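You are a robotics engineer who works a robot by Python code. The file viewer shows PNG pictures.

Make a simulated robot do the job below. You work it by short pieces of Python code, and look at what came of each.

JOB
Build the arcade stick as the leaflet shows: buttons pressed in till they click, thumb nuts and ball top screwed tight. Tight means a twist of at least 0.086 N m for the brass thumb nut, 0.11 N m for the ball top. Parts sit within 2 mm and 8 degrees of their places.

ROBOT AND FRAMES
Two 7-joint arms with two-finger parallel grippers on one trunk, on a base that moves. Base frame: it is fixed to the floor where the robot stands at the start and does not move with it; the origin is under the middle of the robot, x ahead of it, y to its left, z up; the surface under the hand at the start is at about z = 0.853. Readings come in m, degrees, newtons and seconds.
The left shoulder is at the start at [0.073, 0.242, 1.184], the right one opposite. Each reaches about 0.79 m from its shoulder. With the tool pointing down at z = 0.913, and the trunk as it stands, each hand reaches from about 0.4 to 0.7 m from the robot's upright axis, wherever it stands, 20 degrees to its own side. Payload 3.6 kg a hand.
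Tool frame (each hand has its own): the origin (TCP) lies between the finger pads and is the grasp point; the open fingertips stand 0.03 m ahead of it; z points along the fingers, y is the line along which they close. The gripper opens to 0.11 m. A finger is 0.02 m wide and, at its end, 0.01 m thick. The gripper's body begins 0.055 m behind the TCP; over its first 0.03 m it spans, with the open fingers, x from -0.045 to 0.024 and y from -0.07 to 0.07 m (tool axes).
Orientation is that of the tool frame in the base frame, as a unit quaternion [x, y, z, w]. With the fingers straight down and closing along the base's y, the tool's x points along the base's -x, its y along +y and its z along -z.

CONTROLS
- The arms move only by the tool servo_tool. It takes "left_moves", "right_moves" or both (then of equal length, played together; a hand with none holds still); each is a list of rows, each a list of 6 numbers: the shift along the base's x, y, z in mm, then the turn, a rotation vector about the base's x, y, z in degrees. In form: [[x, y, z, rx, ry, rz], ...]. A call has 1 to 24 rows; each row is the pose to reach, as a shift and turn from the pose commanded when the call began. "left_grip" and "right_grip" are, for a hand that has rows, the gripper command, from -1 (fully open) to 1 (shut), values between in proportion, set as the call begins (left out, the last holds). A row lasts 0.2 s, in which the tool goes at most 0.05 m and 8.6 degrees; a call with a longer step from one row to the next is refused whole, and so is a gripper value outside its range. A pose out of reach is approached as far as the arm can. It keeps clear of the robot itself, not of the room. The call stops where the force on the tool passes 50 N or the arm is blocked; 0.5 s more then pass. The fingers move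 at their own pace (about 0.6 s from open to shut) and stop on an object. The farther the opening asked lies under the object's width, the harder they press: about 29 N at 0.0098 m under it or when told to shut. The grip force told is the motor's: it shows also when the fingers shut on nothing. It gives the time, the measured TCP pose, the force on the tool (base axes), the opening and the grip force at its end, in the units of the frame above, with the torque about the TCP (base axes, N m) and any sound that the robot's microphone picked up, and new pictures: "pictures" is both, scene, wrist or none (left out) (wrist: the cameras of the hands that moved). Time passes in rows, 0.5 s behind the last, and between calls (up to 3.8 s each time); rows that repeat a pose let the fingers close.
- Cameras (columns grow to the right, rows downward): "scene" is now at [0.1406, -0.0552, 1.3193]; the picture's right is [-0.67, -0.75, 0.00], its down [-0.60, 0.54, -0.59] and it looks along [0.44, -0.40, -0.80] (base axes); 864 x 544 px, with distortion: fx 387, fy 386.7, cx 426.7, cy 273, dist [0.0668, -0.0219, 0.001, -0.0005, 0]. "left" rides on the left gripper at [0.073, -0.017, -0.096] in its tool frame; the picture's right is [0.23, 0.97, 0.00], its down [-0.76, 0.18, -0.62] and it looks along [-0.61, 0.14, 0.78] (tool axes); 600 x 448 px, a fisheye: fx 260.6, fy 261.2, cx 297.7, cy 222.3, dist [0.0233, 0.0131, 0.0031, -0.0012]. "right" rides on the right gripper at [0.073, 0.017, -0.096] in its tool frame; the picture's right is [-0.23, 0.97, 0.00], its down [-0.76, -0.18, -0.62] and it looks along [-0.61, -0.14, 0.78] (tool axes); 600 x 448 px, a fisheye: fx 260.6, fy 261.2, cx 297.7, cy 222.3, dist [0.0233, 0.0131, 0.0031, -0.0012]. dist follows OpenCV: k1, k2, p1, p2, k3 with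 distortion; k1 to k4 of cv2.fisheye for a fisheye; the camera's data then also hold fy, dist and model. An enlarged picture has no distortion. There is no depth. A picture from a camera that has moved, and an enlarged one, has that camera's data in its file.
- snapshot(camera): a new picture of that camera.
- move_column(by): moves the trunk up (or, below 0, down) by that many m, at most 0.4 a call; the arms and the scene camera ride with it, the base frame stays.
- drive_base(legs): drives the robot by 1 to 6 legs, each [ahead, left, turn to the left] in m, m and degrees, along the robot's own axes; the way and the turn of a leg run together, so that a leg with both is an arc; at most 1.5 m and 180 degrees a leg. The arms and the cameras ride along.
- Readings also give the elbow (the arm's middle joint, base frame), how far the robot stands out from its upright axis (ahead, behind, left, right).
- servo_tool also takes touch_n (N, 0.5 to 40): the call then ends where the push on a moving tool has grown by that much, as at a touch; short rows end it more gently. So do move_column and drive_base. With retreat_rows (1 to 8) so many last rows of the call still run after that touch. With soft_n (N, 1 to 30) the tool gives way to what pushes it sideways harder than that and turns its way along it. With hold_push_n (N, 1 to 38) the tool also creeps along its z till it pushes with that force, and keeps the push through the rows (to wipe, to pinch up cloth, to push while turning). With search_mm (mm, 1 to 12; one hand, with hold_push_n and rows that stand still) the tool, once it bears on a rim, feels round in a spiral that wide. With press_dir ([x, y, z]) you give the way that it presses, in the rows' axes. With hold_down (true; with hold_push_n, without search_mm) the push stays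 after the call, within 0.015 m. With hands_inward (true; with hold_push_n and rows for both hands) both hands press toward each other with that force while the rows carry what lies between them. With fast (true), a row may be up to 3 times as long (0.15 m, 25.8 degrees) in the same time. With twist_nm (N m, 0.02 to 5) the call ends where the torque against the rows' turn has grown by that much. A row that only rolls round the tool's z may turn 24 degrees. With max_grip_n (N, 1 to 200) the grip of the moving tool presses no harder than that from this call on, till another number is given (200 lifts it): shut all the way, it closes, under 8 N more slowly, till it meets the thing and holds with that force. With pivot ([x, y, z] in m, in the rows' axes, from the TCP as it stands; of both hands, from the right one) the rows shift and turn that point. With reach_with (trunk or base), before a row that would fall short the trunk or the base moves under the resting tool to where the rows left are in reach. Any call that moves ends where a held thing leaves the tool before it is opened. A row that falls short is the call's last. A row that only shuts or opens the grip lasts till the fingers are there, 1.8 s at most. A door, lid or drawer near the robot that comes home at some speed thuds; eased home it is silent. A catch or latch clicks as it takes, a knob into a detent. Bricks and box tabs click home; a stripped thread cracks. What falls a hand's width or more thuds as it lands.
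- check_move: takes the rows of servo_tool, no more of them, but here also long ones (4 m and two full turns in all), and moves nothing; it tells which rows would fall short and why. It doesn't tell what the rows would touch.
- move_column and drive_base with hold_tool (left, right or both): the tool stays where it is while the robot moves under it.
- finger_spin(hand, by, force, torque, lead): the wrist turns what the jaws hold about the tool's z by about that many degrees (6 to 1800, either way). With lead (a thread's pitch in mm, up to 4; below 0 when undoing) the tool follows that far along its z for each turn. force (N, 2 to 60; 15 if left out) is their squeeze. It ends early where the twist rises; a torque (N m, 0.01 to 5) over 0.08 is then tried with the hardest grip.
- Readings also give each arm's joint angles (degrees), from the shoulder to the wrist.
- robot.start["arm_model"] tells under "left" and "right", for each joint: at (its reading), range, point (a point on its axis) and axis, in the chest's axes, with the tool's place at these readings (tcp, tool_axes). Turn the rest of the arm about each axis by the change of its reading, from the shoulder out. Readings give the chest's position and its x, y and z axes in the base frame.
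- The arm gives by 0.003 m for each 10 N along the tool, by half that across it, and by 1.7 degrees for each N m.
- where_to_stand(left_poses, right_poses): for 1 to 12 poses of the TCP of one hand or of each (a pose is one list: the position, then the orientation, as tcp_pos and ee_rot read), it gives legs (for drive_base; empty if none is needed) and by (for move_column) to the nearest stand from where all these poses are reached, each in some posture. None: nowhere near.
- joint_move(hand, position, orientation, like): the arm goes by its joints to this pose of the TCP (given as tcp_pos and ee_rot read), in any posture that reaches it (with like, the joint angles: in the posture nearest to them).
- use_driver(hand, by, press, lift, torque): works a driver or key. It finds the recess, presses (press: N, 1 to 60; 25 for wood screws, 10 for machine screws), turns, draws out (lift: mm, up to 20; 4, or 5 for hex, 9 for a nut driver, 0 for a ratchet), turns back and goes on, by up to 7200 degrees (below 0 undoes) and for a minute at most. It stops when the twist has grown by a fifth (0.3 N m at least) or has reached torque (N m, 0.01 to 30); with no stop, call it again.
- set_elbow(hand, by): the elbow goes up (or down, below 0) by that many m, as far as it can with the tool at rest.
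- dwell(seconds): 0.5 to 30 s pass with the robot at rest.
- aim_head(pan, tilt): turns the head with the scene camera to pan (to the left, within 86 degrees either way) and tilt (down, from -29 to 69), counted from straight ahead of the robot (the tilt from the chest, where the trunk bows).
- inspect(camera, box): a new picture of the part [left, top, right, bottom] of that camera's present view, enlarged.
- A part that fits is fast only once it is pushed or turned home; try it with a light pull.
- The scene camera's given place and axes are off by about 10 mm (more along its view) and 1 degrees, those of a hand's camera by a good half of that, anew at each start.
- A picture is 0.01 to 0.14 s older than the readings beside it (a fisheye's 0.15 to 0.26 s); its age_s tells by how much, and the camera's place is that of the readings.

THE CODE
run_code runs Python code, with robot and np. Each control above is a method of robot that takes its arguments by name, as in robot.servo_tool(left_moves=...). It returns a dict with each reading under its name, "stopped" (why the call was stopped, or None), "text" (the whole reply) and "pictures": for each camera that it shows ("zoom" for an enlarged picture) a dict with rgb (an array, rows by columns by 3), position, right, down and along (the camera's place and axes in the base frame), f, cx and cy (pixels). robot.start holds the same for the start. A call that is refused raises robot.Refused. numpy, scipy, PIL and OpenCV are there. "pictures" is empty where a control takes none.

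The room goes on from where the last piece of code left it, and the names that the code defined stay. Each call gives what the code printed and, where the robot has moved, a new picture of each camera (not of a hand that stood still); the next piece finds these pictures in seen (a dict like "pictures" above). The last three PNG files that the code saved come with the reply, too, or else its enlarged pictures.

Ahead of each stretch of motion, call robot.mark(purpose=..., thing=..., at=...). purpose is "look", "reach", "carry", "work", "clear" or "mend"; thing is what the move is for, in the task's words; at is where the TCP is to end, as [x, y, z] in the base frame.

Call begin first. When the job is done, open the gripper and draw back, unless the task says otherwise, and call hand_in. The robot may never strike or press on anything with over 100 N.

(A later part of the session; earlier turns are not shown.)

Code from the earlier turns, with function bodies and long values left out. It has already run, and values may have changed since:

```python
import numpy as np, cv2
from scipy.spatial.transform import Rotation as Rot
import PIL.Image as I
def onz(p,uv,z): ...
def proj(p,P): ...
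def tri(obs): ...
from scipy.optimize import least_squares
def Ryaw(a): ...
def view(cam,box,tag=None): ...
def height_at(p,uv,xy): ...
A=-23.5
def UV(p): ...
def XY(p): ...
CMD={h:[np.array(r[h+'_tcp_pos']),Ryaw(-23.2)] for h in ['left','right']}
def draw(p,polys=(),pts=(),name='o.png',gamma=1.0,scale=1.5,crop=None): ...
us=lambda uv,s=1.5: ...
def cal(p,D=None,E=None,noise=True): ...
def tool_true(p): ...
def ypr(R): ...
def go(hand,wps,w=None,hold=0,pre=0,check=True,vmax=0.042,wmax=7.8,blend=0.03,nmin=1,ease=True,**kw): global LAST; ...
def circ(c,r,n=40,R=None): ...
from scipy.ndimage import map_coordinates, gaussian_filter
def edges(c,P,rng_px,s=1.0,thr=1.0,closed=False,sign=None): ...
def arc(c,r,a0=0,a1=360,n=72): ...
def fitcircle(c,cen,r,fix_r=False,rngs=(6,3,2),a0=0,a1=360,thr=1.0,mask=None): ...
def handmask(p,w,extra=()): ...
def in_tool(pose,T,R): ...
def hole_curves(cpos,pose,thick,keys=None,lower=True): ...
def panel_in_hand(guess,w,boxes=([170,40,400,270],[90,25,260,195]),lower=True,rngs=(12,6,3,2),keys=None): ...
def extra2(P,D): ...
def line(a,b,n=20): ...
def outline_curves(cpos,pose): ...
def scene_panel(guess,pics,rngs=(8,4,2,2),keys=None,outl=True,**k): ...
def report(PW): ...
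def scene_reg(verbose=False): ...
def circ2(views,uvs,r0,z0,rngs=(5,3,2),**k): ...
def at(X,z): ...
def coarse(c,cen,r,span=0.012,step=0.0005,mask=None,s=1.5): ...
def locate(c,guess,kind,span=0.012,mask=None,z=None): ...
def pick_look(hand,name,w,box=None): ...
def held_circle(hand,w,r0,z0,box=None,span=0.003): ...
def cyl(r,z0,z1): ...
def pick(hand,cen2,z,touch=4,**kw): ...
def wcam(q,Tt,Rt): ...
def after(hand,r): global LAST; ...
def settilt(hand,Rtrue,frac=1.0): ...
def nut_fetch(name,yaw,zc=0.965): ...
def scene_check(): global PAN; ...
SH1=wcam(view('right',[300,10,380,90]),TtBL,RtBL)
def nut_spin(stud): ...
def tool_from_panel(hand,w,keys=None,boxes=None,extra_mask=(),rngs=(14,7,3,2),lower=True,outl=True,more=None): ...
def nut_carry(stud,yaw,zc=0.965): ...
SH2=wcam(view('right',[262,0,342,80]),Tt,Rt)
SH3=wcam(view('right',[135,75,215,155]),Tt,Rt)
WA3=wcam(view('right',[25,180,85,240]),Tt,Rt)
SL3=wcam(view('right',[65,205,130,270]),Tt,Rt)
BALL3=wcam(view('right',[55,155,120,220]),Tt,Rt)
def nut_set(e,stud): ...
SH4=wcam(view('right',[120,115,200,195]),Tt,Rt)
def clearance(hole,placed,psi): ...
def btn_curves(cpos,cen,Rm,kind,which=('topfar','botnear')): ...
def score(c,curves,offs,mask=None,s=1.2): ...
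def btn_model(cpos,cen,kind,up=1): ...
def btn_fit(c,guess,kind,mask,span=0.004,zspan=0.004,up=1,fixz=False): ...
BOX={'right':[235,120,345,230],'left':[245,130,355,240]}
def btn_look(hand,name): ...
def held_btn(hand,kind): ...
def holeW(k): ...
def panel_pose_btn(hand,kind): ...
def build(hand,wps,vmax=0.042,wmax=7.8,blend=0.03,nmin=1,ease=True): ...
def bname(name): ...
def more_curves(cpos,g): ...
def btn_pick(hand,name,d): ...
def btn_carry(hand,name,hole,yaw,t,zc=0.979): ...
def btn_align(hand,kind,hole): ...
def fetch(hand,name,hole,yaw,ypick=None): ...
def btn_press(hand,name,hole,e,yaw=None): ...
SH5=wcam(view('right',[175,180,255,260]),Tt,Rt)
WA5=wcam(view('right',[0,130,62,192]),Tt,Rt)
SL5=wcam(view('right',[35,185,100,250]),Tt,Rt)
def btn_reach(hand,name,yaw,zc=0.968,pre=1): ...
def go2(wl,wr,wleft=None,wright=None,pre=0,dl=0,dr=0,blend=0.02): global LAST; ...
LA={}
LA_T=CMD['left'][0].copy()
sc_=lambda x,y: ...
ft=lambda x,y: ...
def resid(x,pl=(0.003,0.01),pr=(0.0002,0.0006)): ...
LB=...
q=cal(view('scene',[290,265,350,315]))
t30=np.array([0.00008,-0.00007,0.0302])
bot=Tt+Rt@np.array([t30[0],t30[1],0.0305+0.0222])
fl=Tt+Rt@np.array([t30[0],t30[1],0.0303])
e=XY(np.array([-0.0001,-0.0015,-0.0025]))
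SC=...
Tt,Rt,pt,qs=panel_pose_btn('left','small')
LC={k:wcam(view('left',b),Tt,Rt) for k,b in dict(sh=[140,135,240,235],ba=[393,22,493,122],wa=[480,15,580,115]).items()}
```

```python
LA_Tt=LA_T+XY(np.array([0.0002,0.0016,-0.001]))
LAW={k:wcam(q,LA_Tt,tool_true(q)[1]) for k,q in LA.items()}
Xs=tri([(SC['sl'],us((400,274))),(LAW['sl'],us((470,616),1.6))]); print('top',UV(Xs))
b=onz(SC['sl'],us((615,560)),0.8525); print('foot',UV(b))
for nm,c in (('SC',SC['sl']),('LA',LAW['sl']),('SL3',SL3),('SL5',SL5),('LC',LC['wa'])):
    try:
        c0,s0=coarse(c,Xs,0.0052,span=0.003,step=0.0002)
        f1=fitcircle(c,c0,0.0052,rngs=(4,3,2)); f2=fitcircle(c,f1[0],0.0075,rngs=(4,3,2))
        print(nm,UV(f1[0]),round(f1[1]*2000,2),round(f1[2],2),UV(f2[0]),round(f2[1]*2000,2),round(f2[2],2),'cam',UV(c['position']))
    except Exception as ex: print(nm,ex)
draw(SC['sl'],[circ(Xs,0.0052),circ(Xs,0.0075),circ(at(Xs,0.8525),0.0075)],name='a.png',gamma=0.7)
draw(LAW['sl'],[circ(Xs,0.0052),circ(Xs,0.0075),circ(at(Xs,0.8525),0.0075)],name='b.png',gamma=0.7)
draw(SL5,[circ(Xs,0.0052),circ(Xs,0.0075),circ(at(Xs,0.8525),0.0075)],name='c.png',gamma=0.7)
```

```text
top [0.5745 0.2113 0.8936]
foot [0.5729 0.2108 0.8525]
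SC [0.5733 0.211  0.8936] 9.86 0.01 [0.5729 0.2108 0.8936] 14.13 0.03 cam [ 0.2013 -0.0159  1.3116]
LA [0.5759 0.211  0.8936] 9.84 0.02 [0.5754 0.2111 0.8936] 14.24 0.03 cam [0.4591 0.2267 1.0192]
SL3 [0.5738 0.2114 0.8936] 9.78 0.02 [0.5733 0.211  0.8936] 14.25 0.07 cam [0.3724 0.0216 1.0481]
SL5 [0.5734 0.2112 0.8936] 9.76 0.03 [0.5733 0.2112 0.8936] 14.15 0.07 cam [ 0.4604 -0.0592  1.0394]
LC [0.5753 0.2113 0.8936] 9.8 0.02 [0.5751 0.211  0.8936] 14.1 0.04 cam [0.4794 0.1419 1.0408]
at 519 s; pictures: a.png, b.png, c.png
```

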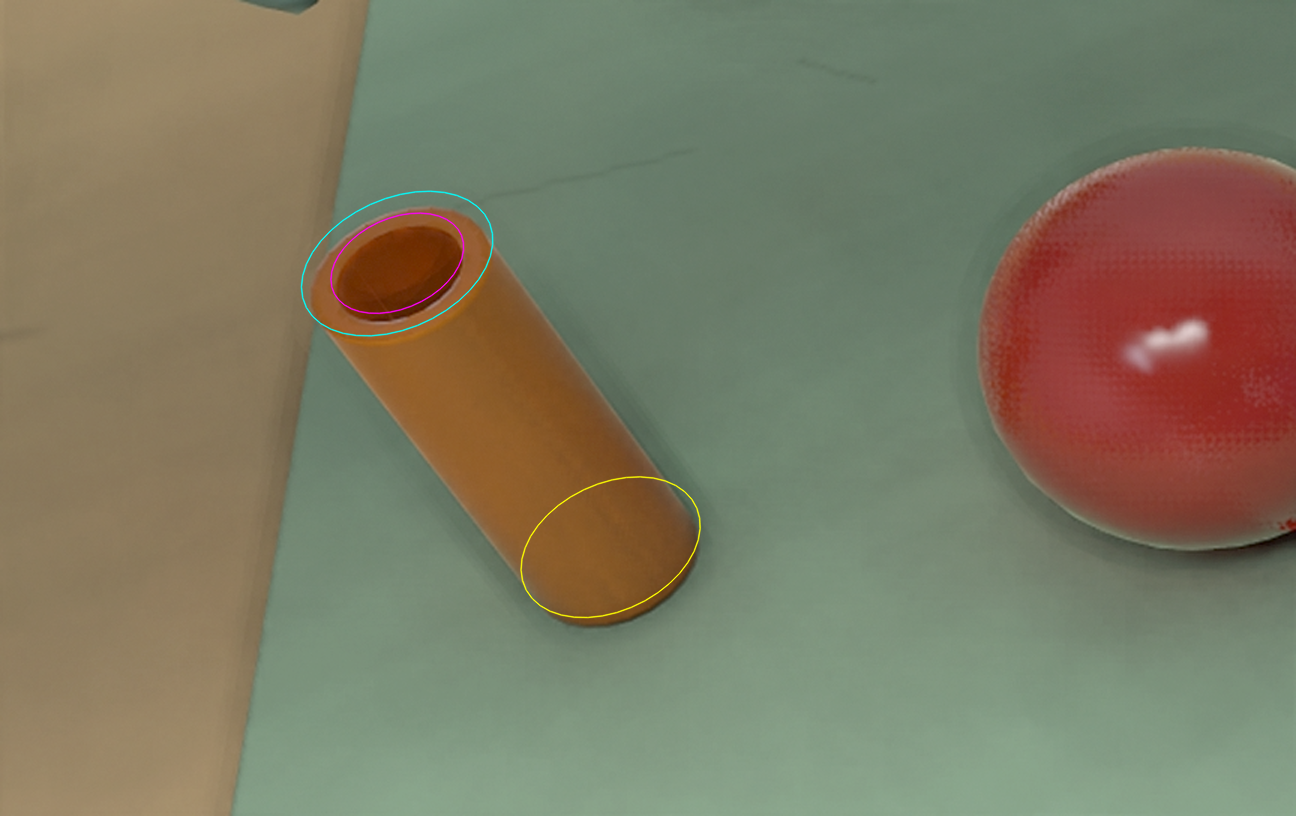

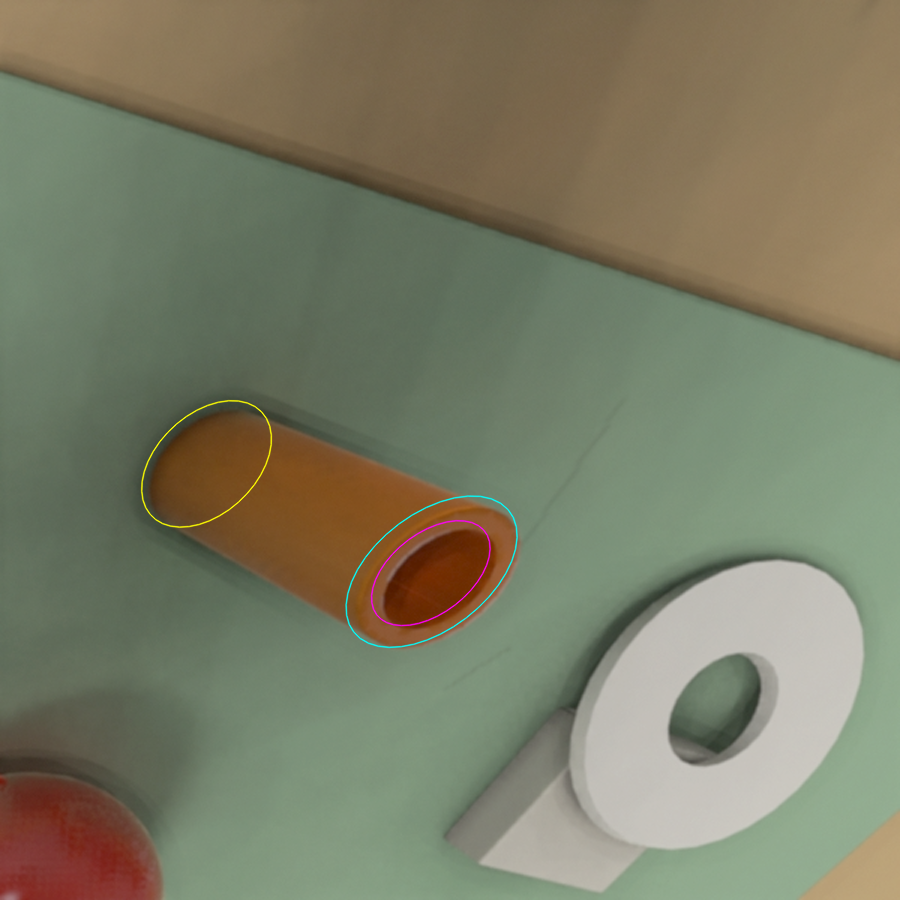

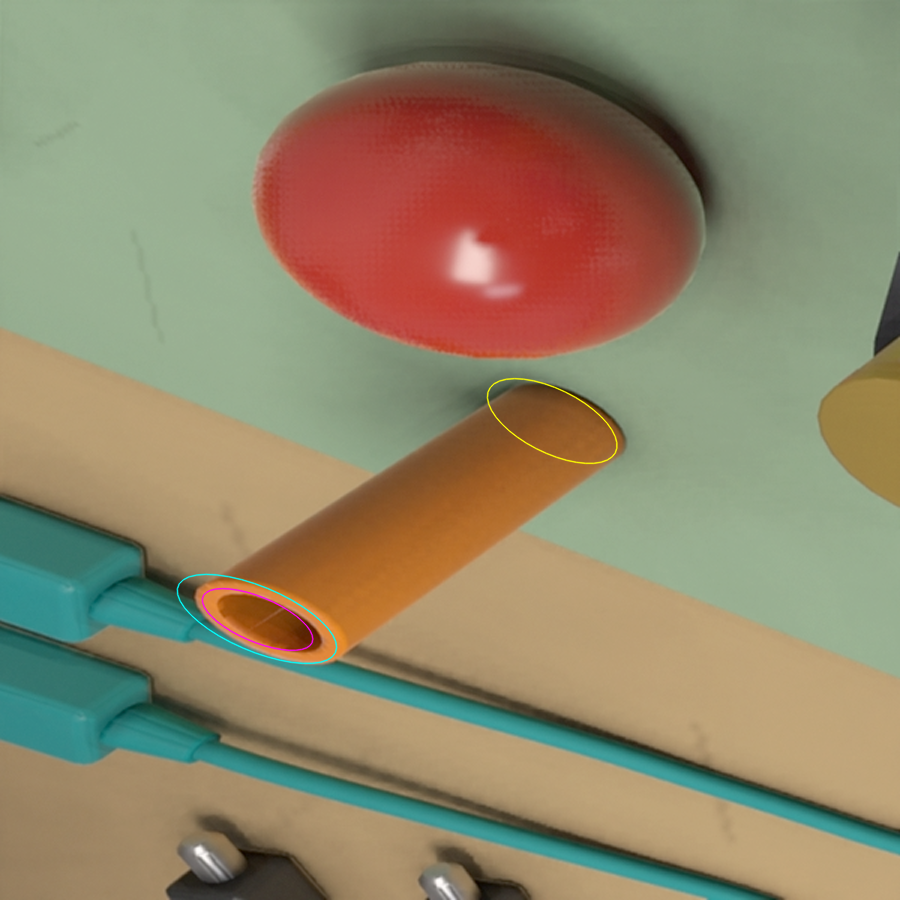

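```python
SLV=XY(np.array([0.5733,0.2110,0.8936]))
Xw=tri([(SC['wa'],us((468,365))),(LAW['wa'],us((381,506),1.6))]); print(UV(Xw))
Ruv=np.array([XY(np.eye(3)[i]) for i in range(3)]).T
def wa_model(x):
    cen=x[:3]; R=Ruv@Rot.from_rotvec([x[3],x[4],0]).as_matrix(); return cen,R,x[5],x[6],x[7]
def wa_curves(x,cpos):
    cen,R,ro,ri,th=wa_model(x); cl=R.T@(cpos-cen); az=np.degrees(np.arctan2(cl[1],cl[0]))
    C=[arc([0,0,0],ro,n=72),arc([0,0,0],ri,n=40),arc([0,0,-th],ro,az-60,az+60,20),arc([0,0,-th],ri,az+130,az+230,12)]
    return [c@R.T+cen for c in C]
x=np.r_[Xw,np.radians(-20),0,0.0195,0.0075,0.0025]
for nm,c in (('a',SC['wa']),('b',LAW['wa']),('c',WA5)): draw(c,wa_curves(x,c['position']),name=nm+'.png',scale=1.2)
```

```text
[0.6555 0.2009 0.8609]
at 519 s; pictures: a.png, b.png, c.png
```

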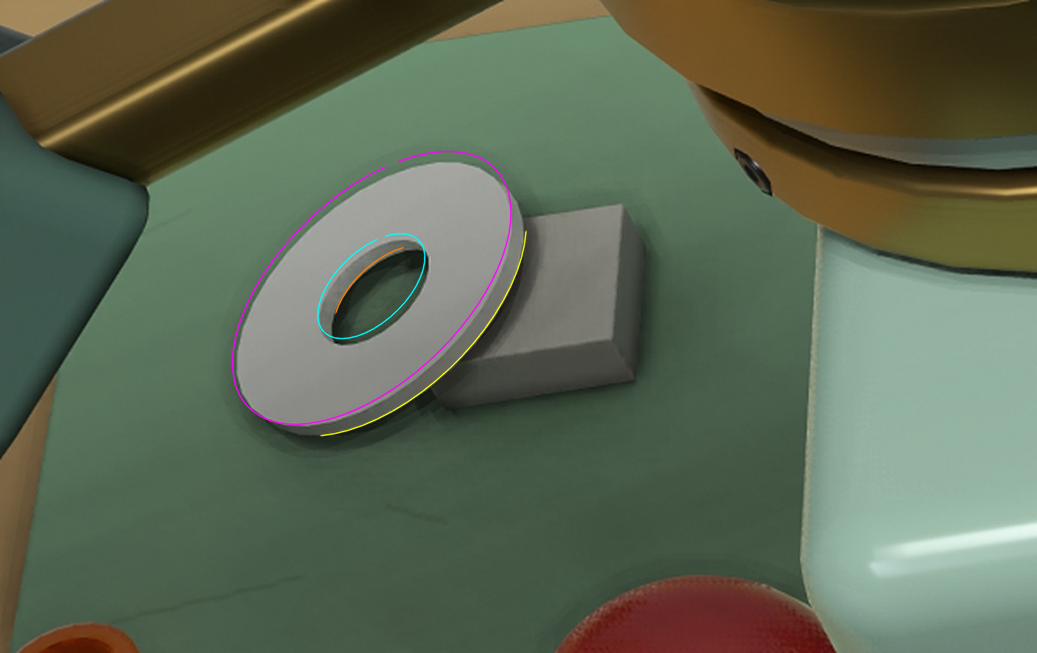

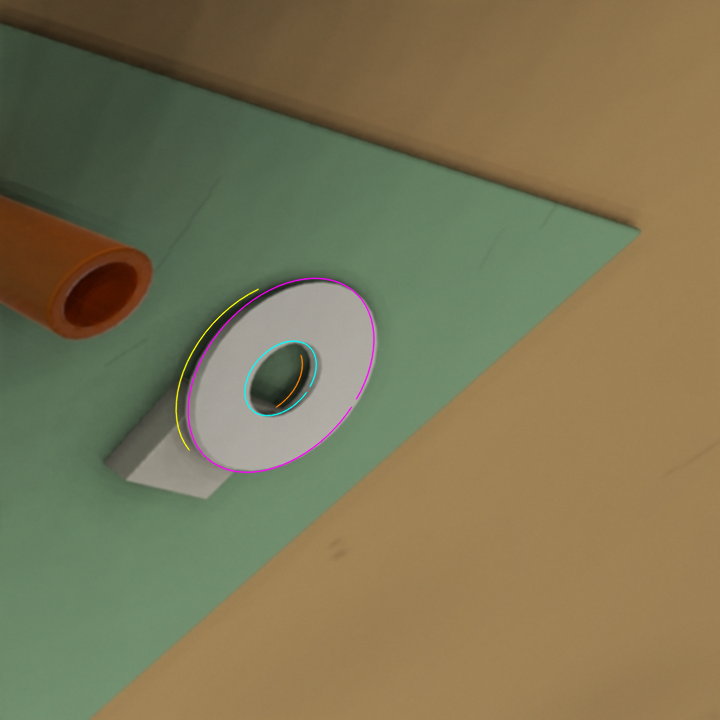

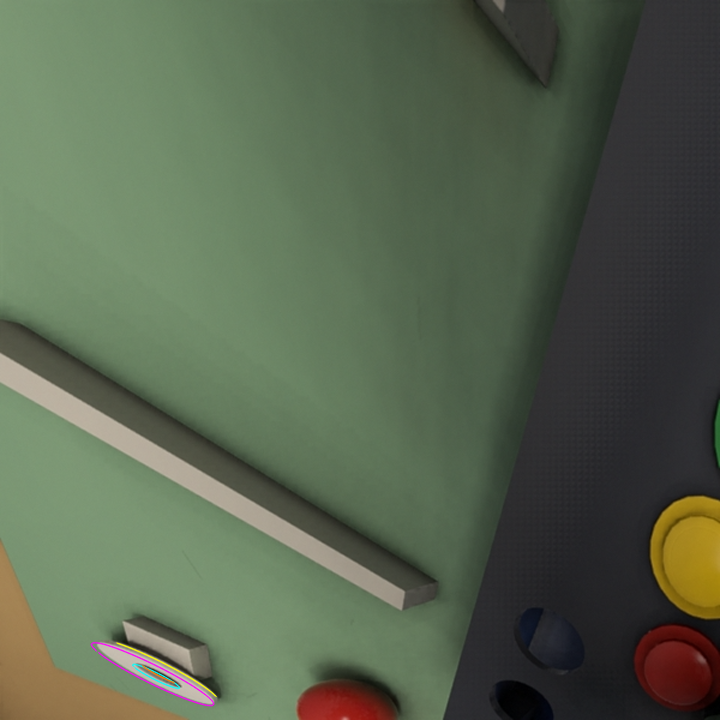

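```python
def fit_param(model,x0,views,free_off,rngs=(8,5,3,2),thr=1.2,offsig=6.,masks=None,prior=None):
    x=np.array(x0,float); nv=len(views); off=np.zeros((nv,2))
    for rg in rngs:
        D=[]
        for i,c in enumerate(views):
            c2=dict(c); c2['cx']=c['cx']+off[i,0]; c2['cy']=c['cy']+off[i,1]
            for j,C in enumerate(model(x,c['position'])):
                e,n,ok,g=edges(c2,C,rg,thr=thr)
                if masks is not None and masks[i] is not None:
                    m=masks[i]; uv=np.clip(np.round(proj(c2,C)).astype(int),0,[m.shape[1]-1,m.shape[0]-1]); ok&=m[uv[:,1],uv[:,0]]>0
                D.append((i,j,e,n,ok))
        def f(z):
            xx=z[:len(x)]; oo=z[len(x):].reshape(nv,2)*1000; M=[model(xx,c['position']) for c in views]
            r_=np.concatenate([(((proj(views[i],M[i][j])+oo[i]-e)*n).sum(1))[ok] for i,j,e,n,ok in D]); s_=max(0.6,rg/5)
            r_=np.sign(r_)*s_*np.sqrt(np.log1p((r_/s_)**2))
            ex=[] if prior is None else (xx-x0)/prior
            return np.r_[r_,(oo/np.array([offsig if fo else 0.15 for fo in free_off])[:,None]).ravel(),ex]
        o=least_squares(f,np.r_[x,off.ravel()/1000],x_scale=1e-3); x=o.x[:len(x)]; off=o.x[len(x):].reshape(nv,2)*1000
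    print('n',len(o.fun),'med',np.round(np.median(np.abs(o.fun)),2),'off',np.round(off,1).tolist()); return x,off
x0=np.r_[Xw+XY(np.array([-.001,0,0])),np.radians(-20),0,0.019,0.0075,0.0022]
xw,off=fit_param(wa_curves,x0,[SC['wa'],WA3,WA5,LAW['wa'],LC['wa']],[0,0,0,1,1])
print(UV(xw[:3]),np.degrees(xw[3:5]),xw[5:]*1000)
draw(SC['wa'],wa_curves(xw,SC['wa']['position']),name='a.png',scale=1.5)
draw(WA3,wa_curves(xw,WA3['position']),name='b.png',scale=1.5)
# block corners
for uv in [(778,256),(765,424),(580,455)]: print([np.round(UV(onz(SC['wa'],us(uv),z)),4) for z in (0.858,0.86)])
for uv in [(792,474),(806,305),(560,512)]: print(np.round(UV(onz(SC['wa'],us(uv),0.8525)),4))
print(UV(height_at(SC['wa'],us((765,424)),onz(SC['wa'],us((792,474)),0.8525))))
```

```text
n 695 med 0.22 off [[-0.0, 0.2], [-0.2, 0.2], [0.2, -0.4], [8.2, 1.7], [1.7, 5.6]]
[0.655  0.2008 0.8603] [-18.9127  -0.0107] [18.9152  7.4519  2.0308]
[array([0.6655, 0.1738, 0.858 ]), array([0.6634, 0.173 , 0.86  ])]
[array([0.6437, 0.1737, 0.858 ]), array([0.6417, 0.1729, 0.86  ])]
[array([0.6433, 0.1905, 0.858 ]), array([0.6414, 0.1895, 0.86  ])]
[0.642  0.1731 0.8525]
[0.6639 0.1731 0.8525]
[0.6417 0.1942 0.8525]
[0.6421 0.173  0.8597]
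at 519 s; pictures: a.png, b.png
```

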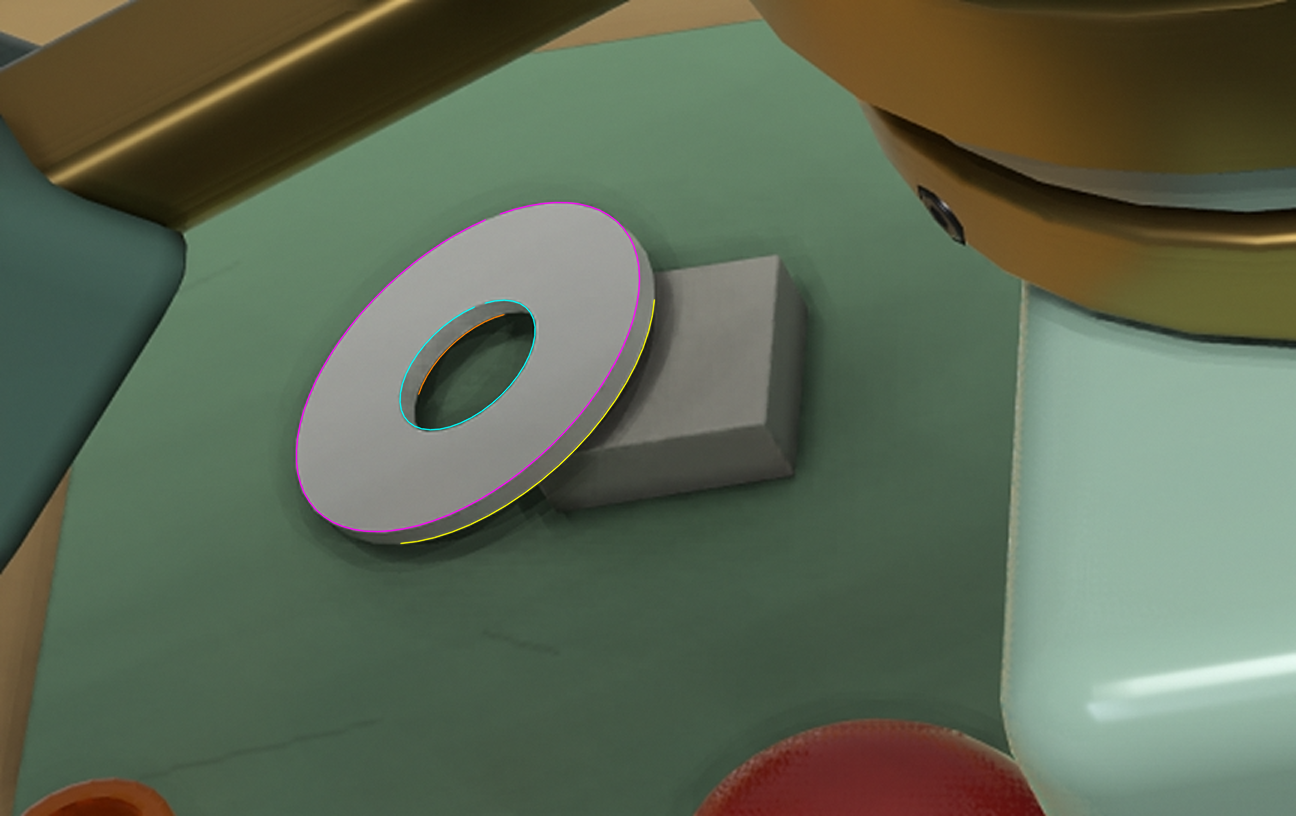

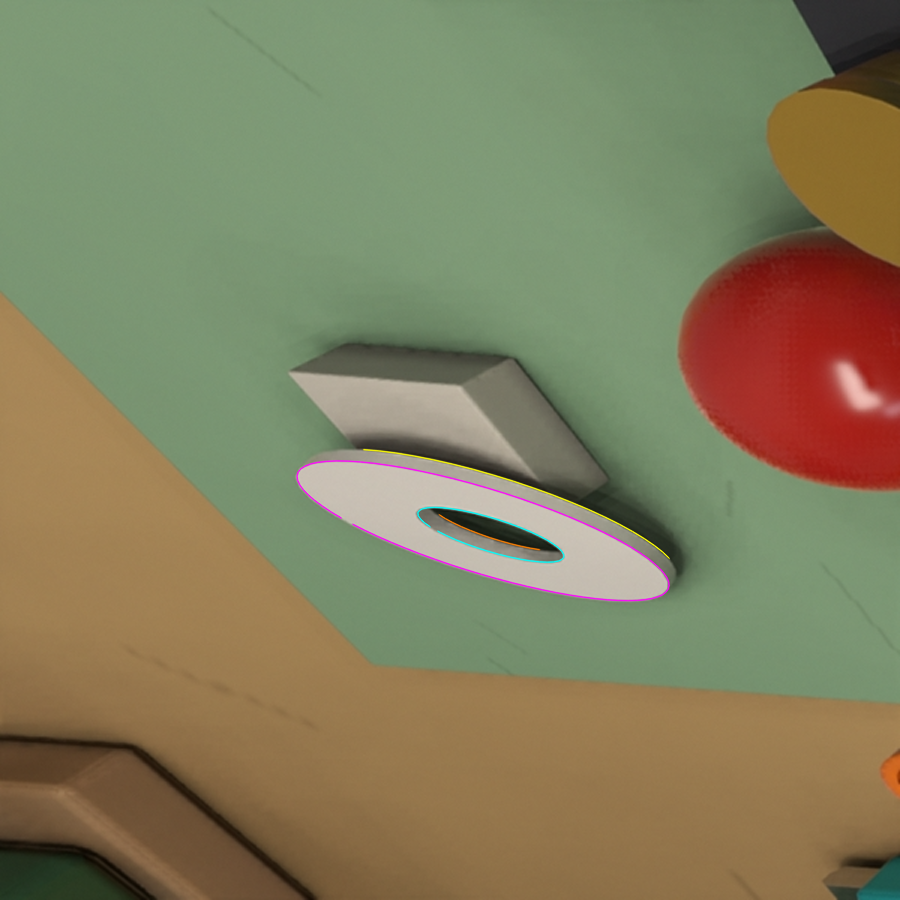

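```python
def sph_curve(cen,r,cpos,n=72):
    d=cen-cpos; L=np.linalg.norm(d); a=d/L; e1=np.cross(a,[0.3,0.1,1.]);e1/=np.linalg.norm(e1); e2=np.cross(a,e1)
    t=np.linspace(0,2*np.pi,n,endpoint=False)[:,None]; return cen-a*r*r/L+r*np.sqrt(1-r*r/L/L)*(np.cos(t)*e1+np.sin(t)*e2)
ba_model=lambda x,cp:[sph_curve(x[:3],x[3],cp)]
Xb=tri([(SC['sl'],us((1198,350))),(LAW['ba'],us((425,485),1.6))]); print(UV(Xb))
xb,off=fit_param(ba_model,np.r_[Xb,0.0175],[SC['sl'],SC['ba'],SL5,BALL3,LAW['ba'],LB['ba'],LC['ba']],[0,0,0,0,1,1,1],rngs=(12,6,3,2))
print(UV(xb[:3]),xb[3]*1000)
draw(SL5,ba_model(xb,SL5['position']),name='a.png',scale=1.3)
draw(SC['sh'],name='b.png',gamma=0.7,scale=1.5)
ims=[cv2.resize((255*(s['rgb']/255.)**0.7).astype(np.uint8),(500,500)) for s in (SH1,SH2,SH3,SH4,SH5,LC['sh'])]
I.fromarray(np.vstack([np.hstack(ims[:3]),np.hstack(ims[3:])])).save('c.png')
print([np.round(UV(s['position']),3) for s in (SH1,SH2,SH3,SH4,SH5)])
```

```text
[0.575  0.1564 0.8674]
n 411 med 0.33 off [[0.0, -0.0], [-0.0, 0.0], [0.0, 0.0], [-0.1, 0.0], [12.4, 5.1], [0.5, -0.5], [8.6, 4.7]]
[0.5733 0.156  0.8676] 17.414998145030474
[array([0.449, 0.046, 1.05 ]), array([0.438, 0.062, 1.04 ]), array([0.372, 0.022, 1.048]), array([0.352, 0.023, 1.039]), array([ 0.46 , -0.059,  1.039])]
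at 519 s; pictures: a.png, b.png, c.png
```

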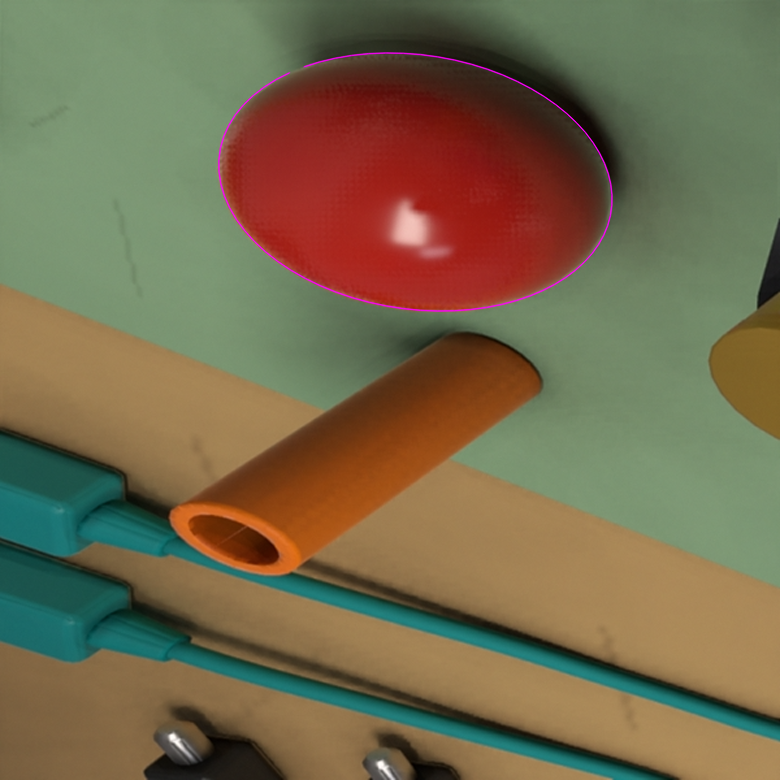

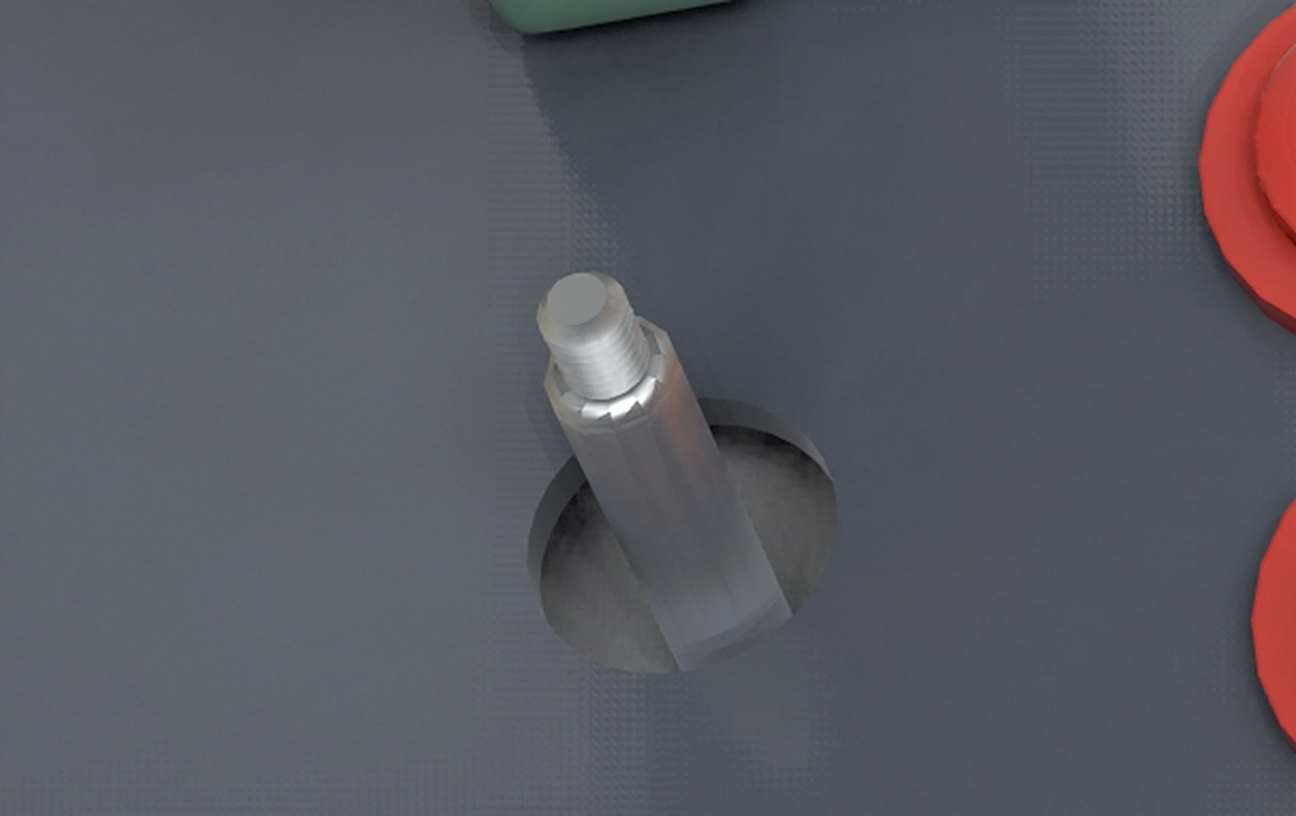

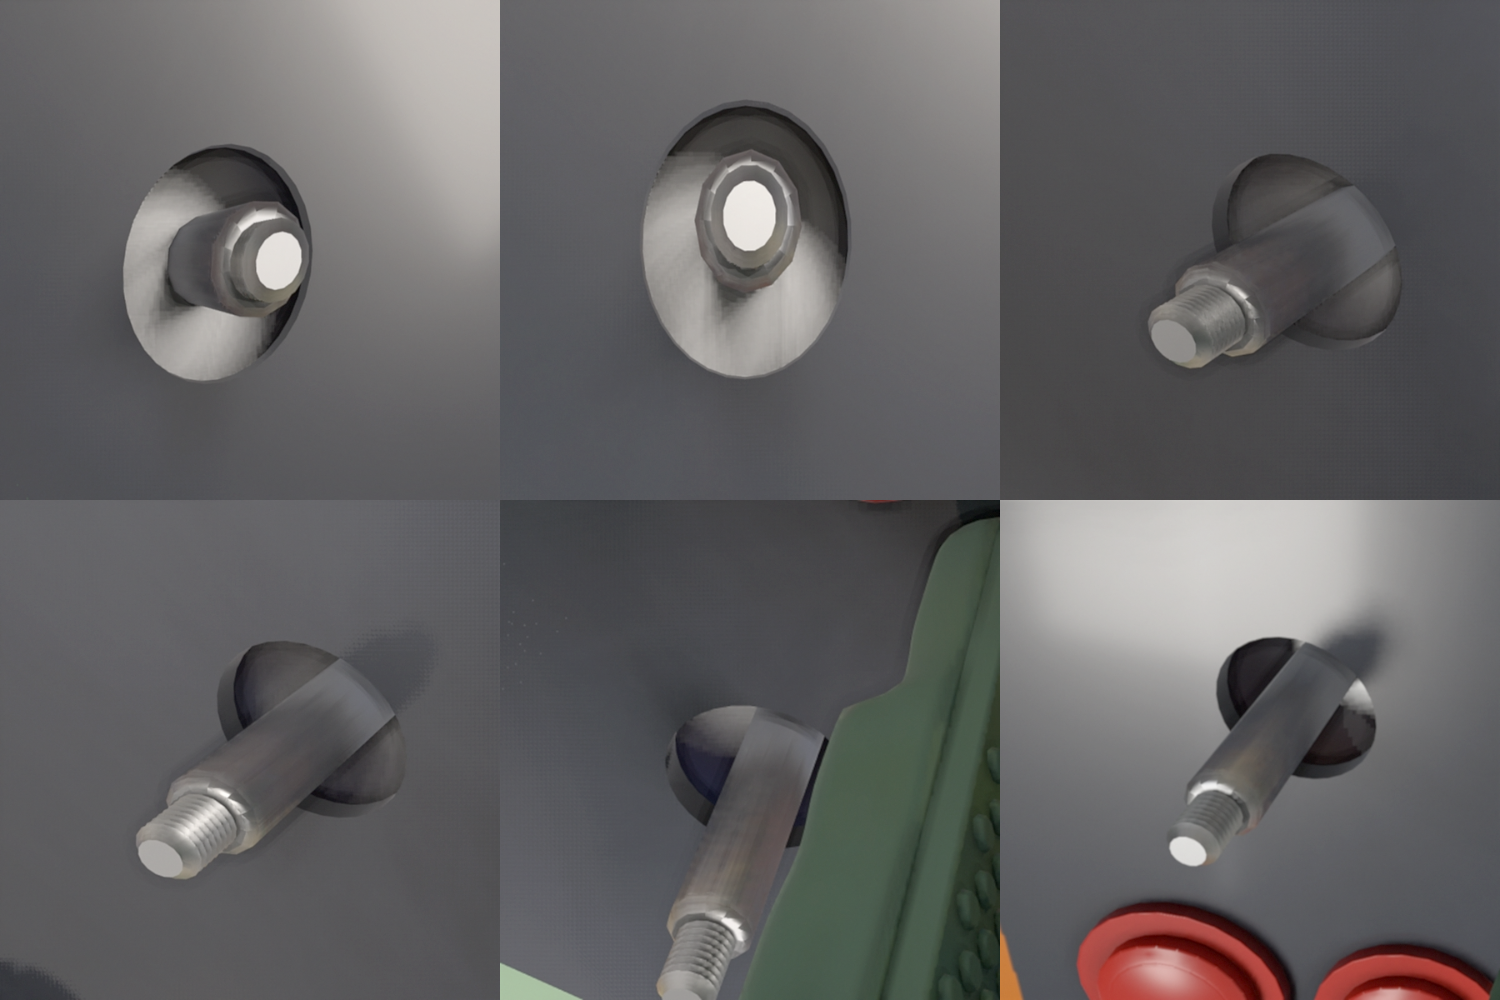

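```python
BALL=xb[:3].copy()
k=600/500
Xt=tri([(SH1,us((279,261),1/k)),(SH2,us((249,215),1/k)),(SH3,us((173,342),1/k)),(SH4,us((160,358),1/k)),(SC['sh'],us((577,299)))]); print(UV(Xt))
tp_model=lambda x,cp:[arc(x[:3],x[3],n=36)]
xt,off=fit_param(tp_model,np.r_[Xt,0.0019],[SH1,SH2,SH3,SH4,SC['sh'],LB['sh'],LC['sh']],[0,0,0,0,0,1,1],rngs=(6,3,2))
print(UV(xt[:3]),xt[3]*2000,'stick hole',UV(holeW('stick'))); SHAFT=xt[:3].copy()
def side(c,X,r,z0,z1):
    d=c['position'][:2]-X[:2]; d/=np.linalg.norm(d); n=np.r_[-d[1],d[0],0]; return [line(at(X,z0)+s*r*n,at(X,z1)+s*r*n) for s in (-1,1)]
draw(SH4,[circ(SHAFT,xt[3]),circ(at(SHAFT,SHAFT[2]-0.0012),0.003),circ(at(SHAFT,SHAFT[2]-0.009),0.0036),circ(at(SHAFT,SHAFT[2]-0.0105),0.0045)]+side(SH4,SHAFT,0.0045,0.895,0.93),name='a.png',gamma=0.7,scale=3,crop=[120,150,520,500])
import matplotlib; matplotlib.use('Agg'); import matplotlib.pyplot as plt
from scipy.ndimage import map_coordinates
plt.figure(figsize=(12,5))
for c in (SH4,SH5,SH3):
    d=c['position'][:2]-SHAFT[:2]; a0=np.arctan2(d[1],d[0]); zz=np.linspace(SHAFT[2]-0.012,SHAFT[2],300); g=c['rgb'].mean(2)
    pr=np.mean([map_coordinates(g,proj(c,np.c_[SHAFT[0]+0.003*np.cos(a0+da)+0*zz,SHAFT[1]+0.003*np.sin(a0+da)+0*zz,zz]).T[::-1],order=1) for da in np.linspace(0.3,0.6,5)],0)
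    plt.plot((zz-SHAFT[2])*1000,pr)
plt.grid();plt.xticks(np.arange(-12,1));plt.savefig('b.png')
draw(SH1,[circ(at(SHAFT,z),0.0045) for z in (0.885,0.888,0.891)],name='c.png',gamma=0.7,scale=3,crop=[120,150,420,480])
```

```text
[0.4333 0.061  0.9402]
n 212 med 0.27 off [[0.1, 0.1], [-0.1, -0.0], [-0.0, 0.0], [0.0, 0.0], [0.0, 0.0], [-1.2, 3.6], [-1.8, 1.9]]
[0.4333 0.061  0.9402] 3.984778426098511 stick hole [0.4338 0.0614 0.9055]
Traceback (most recent call last):
  File "code119", line 10, in <module>
    import matplotlib; matplotlib.use('Agg'); import matplotlib.pyplot as plt
    ^^^^^^^^^^^^^^^^^
ModuleNotFoundError: No module named 'matplotlib'
at 519 s; pictures: a.png
```

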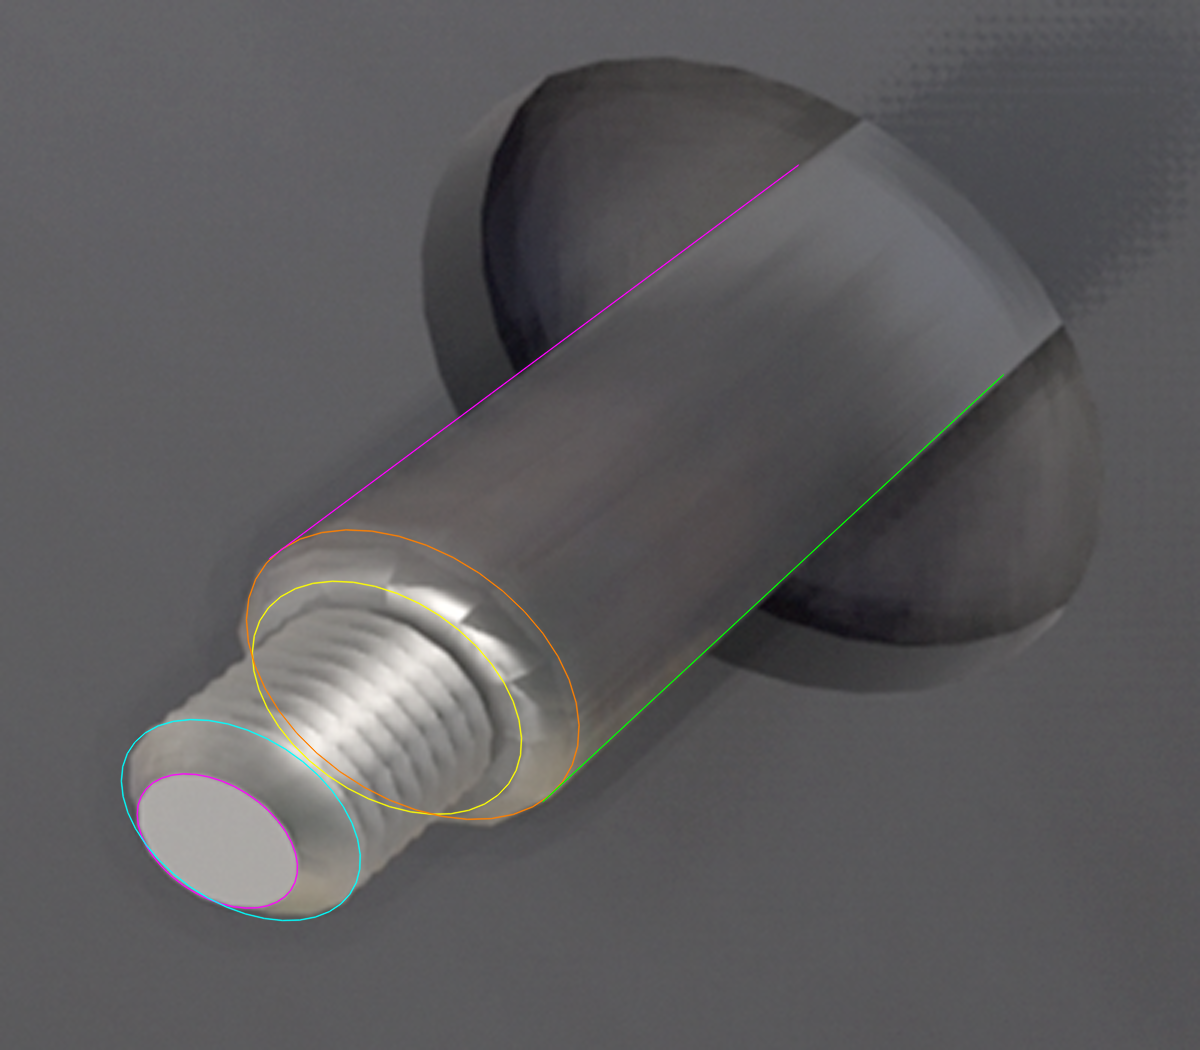

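```python
from scipy.ndimage import map_coordinates, gaussian_filter1d
for c in (SH4,SH5,SH3):
    d=c['position'][:2]-SHAFT[:2]; a0=np.arctan2(d[1],d[0]); zz=np.linspace(SHAFT[2]-0.0082,SHAFT[2]-0.002,200); g=c['rgb'].mean(2)
    ps=np.linspace(0.0005,0.0016,111); S=0
    for da in np.linspace(-0.7,0.7,15):
        pr=map_coordinates(g,proj(c,np.c_[SHAFT[0]+0.003*np.cos(a0+da)+0*zz,SHAFT[1]+0.003*np.sin(a0+da)+0*zz,zz]).T[::-1],order=1); pr=pr-gaussian_filter1d(pr,25)
        S=S+np.abs(np.exp(2j*np.pi*zz[None]/ps[:,None])@pr)**2
    print('pitch',ps[S.argmax()]*1000)
draw(SH1,[circ(at(SHAFT,z),0.0045) for z in (0.880,0.888,0.896)],name='c.png',gamma=0.7,scale=3,crop=[120,150,420,480])
def chk(hand,wps):
    p0,R0=CMD[hand]; rows=[]
    for p,o in wps:
        R=Ryaw(o) if np.ndim(o)==0 else o
        rows.append([float(x) for x in np.r_[(p-p0)*1000,Rot.from_matrix(R@R0.T).as_rotvec(degrees=True)]])
    return robot.check_move(**{hand+'_moves':rows})['text']
def Rtilt(yaw,deg): return Rot.from_rotvec(XY(np.array([1.,0,0]))*np.radians(deg)).as_matrix()@Ryaw(yaw)
W=xw[:3]
for yaw in (A-90,A-45,A,A+90):
    print(yaw-A,chk('left',[(at(CMD['left'][0],0.98),A-90),(at(SLV,0.96),yaw),(at(SLV,0.905),yaw)])[:200])
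    print(yaw-A,chk('left',[(at(CMD['left'][0],0.98),A-90),(at(W,0.96),yaw),(W+XY(np.array([0,0.008,0.026])),Rtilt(yaw,-18.9))])[:300])
```

```text
pitch 1.0
pitch 1.0
pitch 0.99
-90.0 every row is in reach
-90.0 every row is in reach
-45.0 every row is in reach
-45.0 every row is in reach
0.0 every row is in reach
0.0 every row is in reach
90.0 every row is in reach
90.0 every row is in reach
at 519 s; pictures: scene, c.png
```

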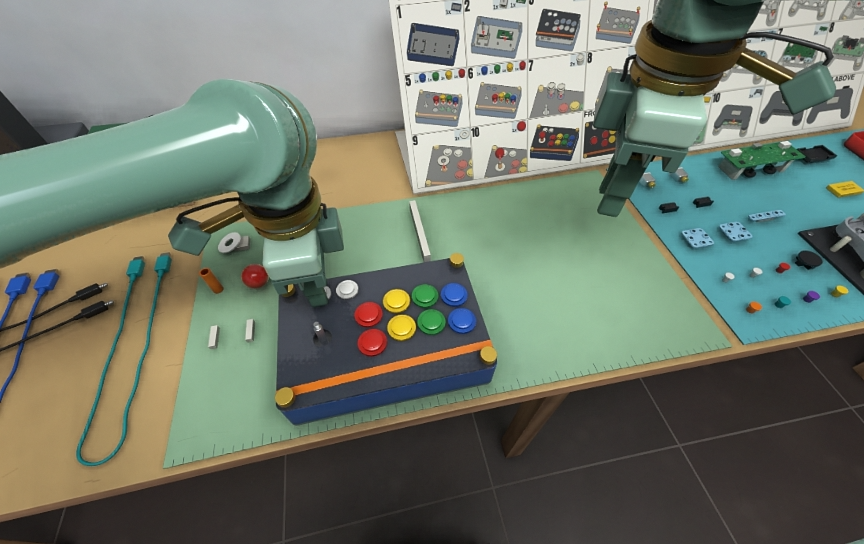

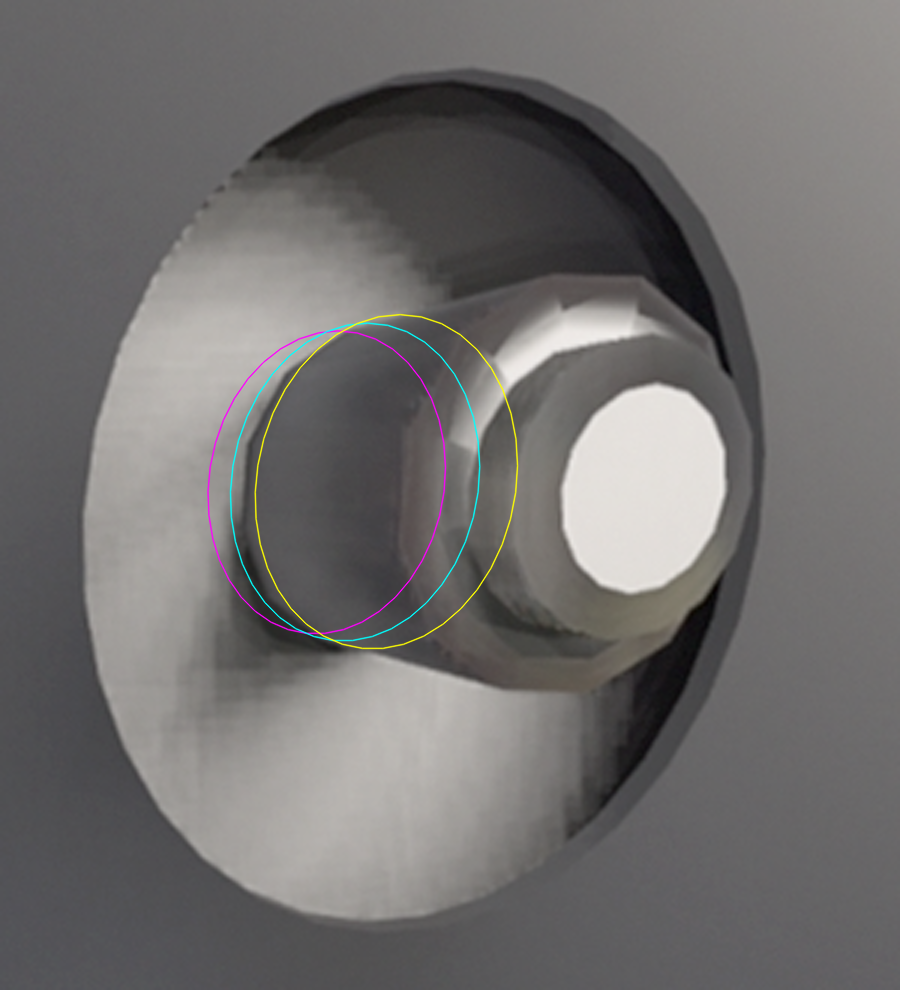

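```python
robot.mark(purpose='reach',thing='orange shaft sleeve',at=at(SLV,0.9076).tolist())
p0=CMD['left'][0]; aim=SLV+XY(np.array([0,-0.0014,0]))
r=go('left',[(at(p0,0.975),None),(at(aim,0.968),A-90),(at(aim,0.931),A-90)],w=0.0224,blend=0.02,pre=1)
def sl_curves(x,cp,L=0.0412):
    d=cp-x[:3]; az=np.degrees(np.arctan2(d[1],d[0])); n=np.r_[-np.sin(np.radians(az)),np.cos(np.radians(az)),0]
    return [arc(x[:3],0.0049,n=48),arc(x[:3],0.007,az+100,az+260,20),arc(x[:3]-[0,0,L],0.007,az-70,az+70,20)]+[line(x[:3]+s*0.007*n-[0,0,0.003],x[:3]+s*0.007*n-[0,0,L-0.002]) for s in (-1,1)]
q=view('left',BOX['left']); T=CMD['left'][0]; c=wcam(q,T,tool_true(q)[1])
c0,s0=coarse(c,SLV,0.0049,span=0.005,step=0.00025)
xs,_=fit_param(sl_curves,c0,[c],[0],rngs=(6,4,2),masks=[handmask(q,0.0226)])
print('coarse',np.round(UV(c0-T)*1000,2),'fit',np.round(UV(xs-T)*1000,2),ypr(tool_true(q)[1]))
draw(c,sl_curves(xs,c['position']),name='a.png',gamma=0.6,scale=1.5)
scene_reg(); qs_=cal(view('scene',[170,235,260,305])); draw(qs_,sl_curves(SLV,qs_['position']),name='b.png',gamma=0.7,scale=1.3)
```

```text
t 522.6 | tcp uv [0.573  0.2113 0.9292] cmd [0.5733 0.2096 0.931 ] F [0.3, 0.8, -0.5] M [0.0, -0.01, 0.0] open 0.0221 gf 0.0 q [80.2, 36.6, -75.3, 87.4, 112.9, -113.9, -4.3]
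n 129 med 0.41 off [[0.0, -0.0]]
coarse [  1.24  -2.7  -37.4 ] fit [  1.1   -1.3  -35.23] yaw -113.64 tilt(uv) [0.07 0.15]
  scene reg n 34 [-0.04 -0.05 -0.33] [0.    0.015 0.032]
at 523 s; pictures: scene, left, a.png, b.png
```

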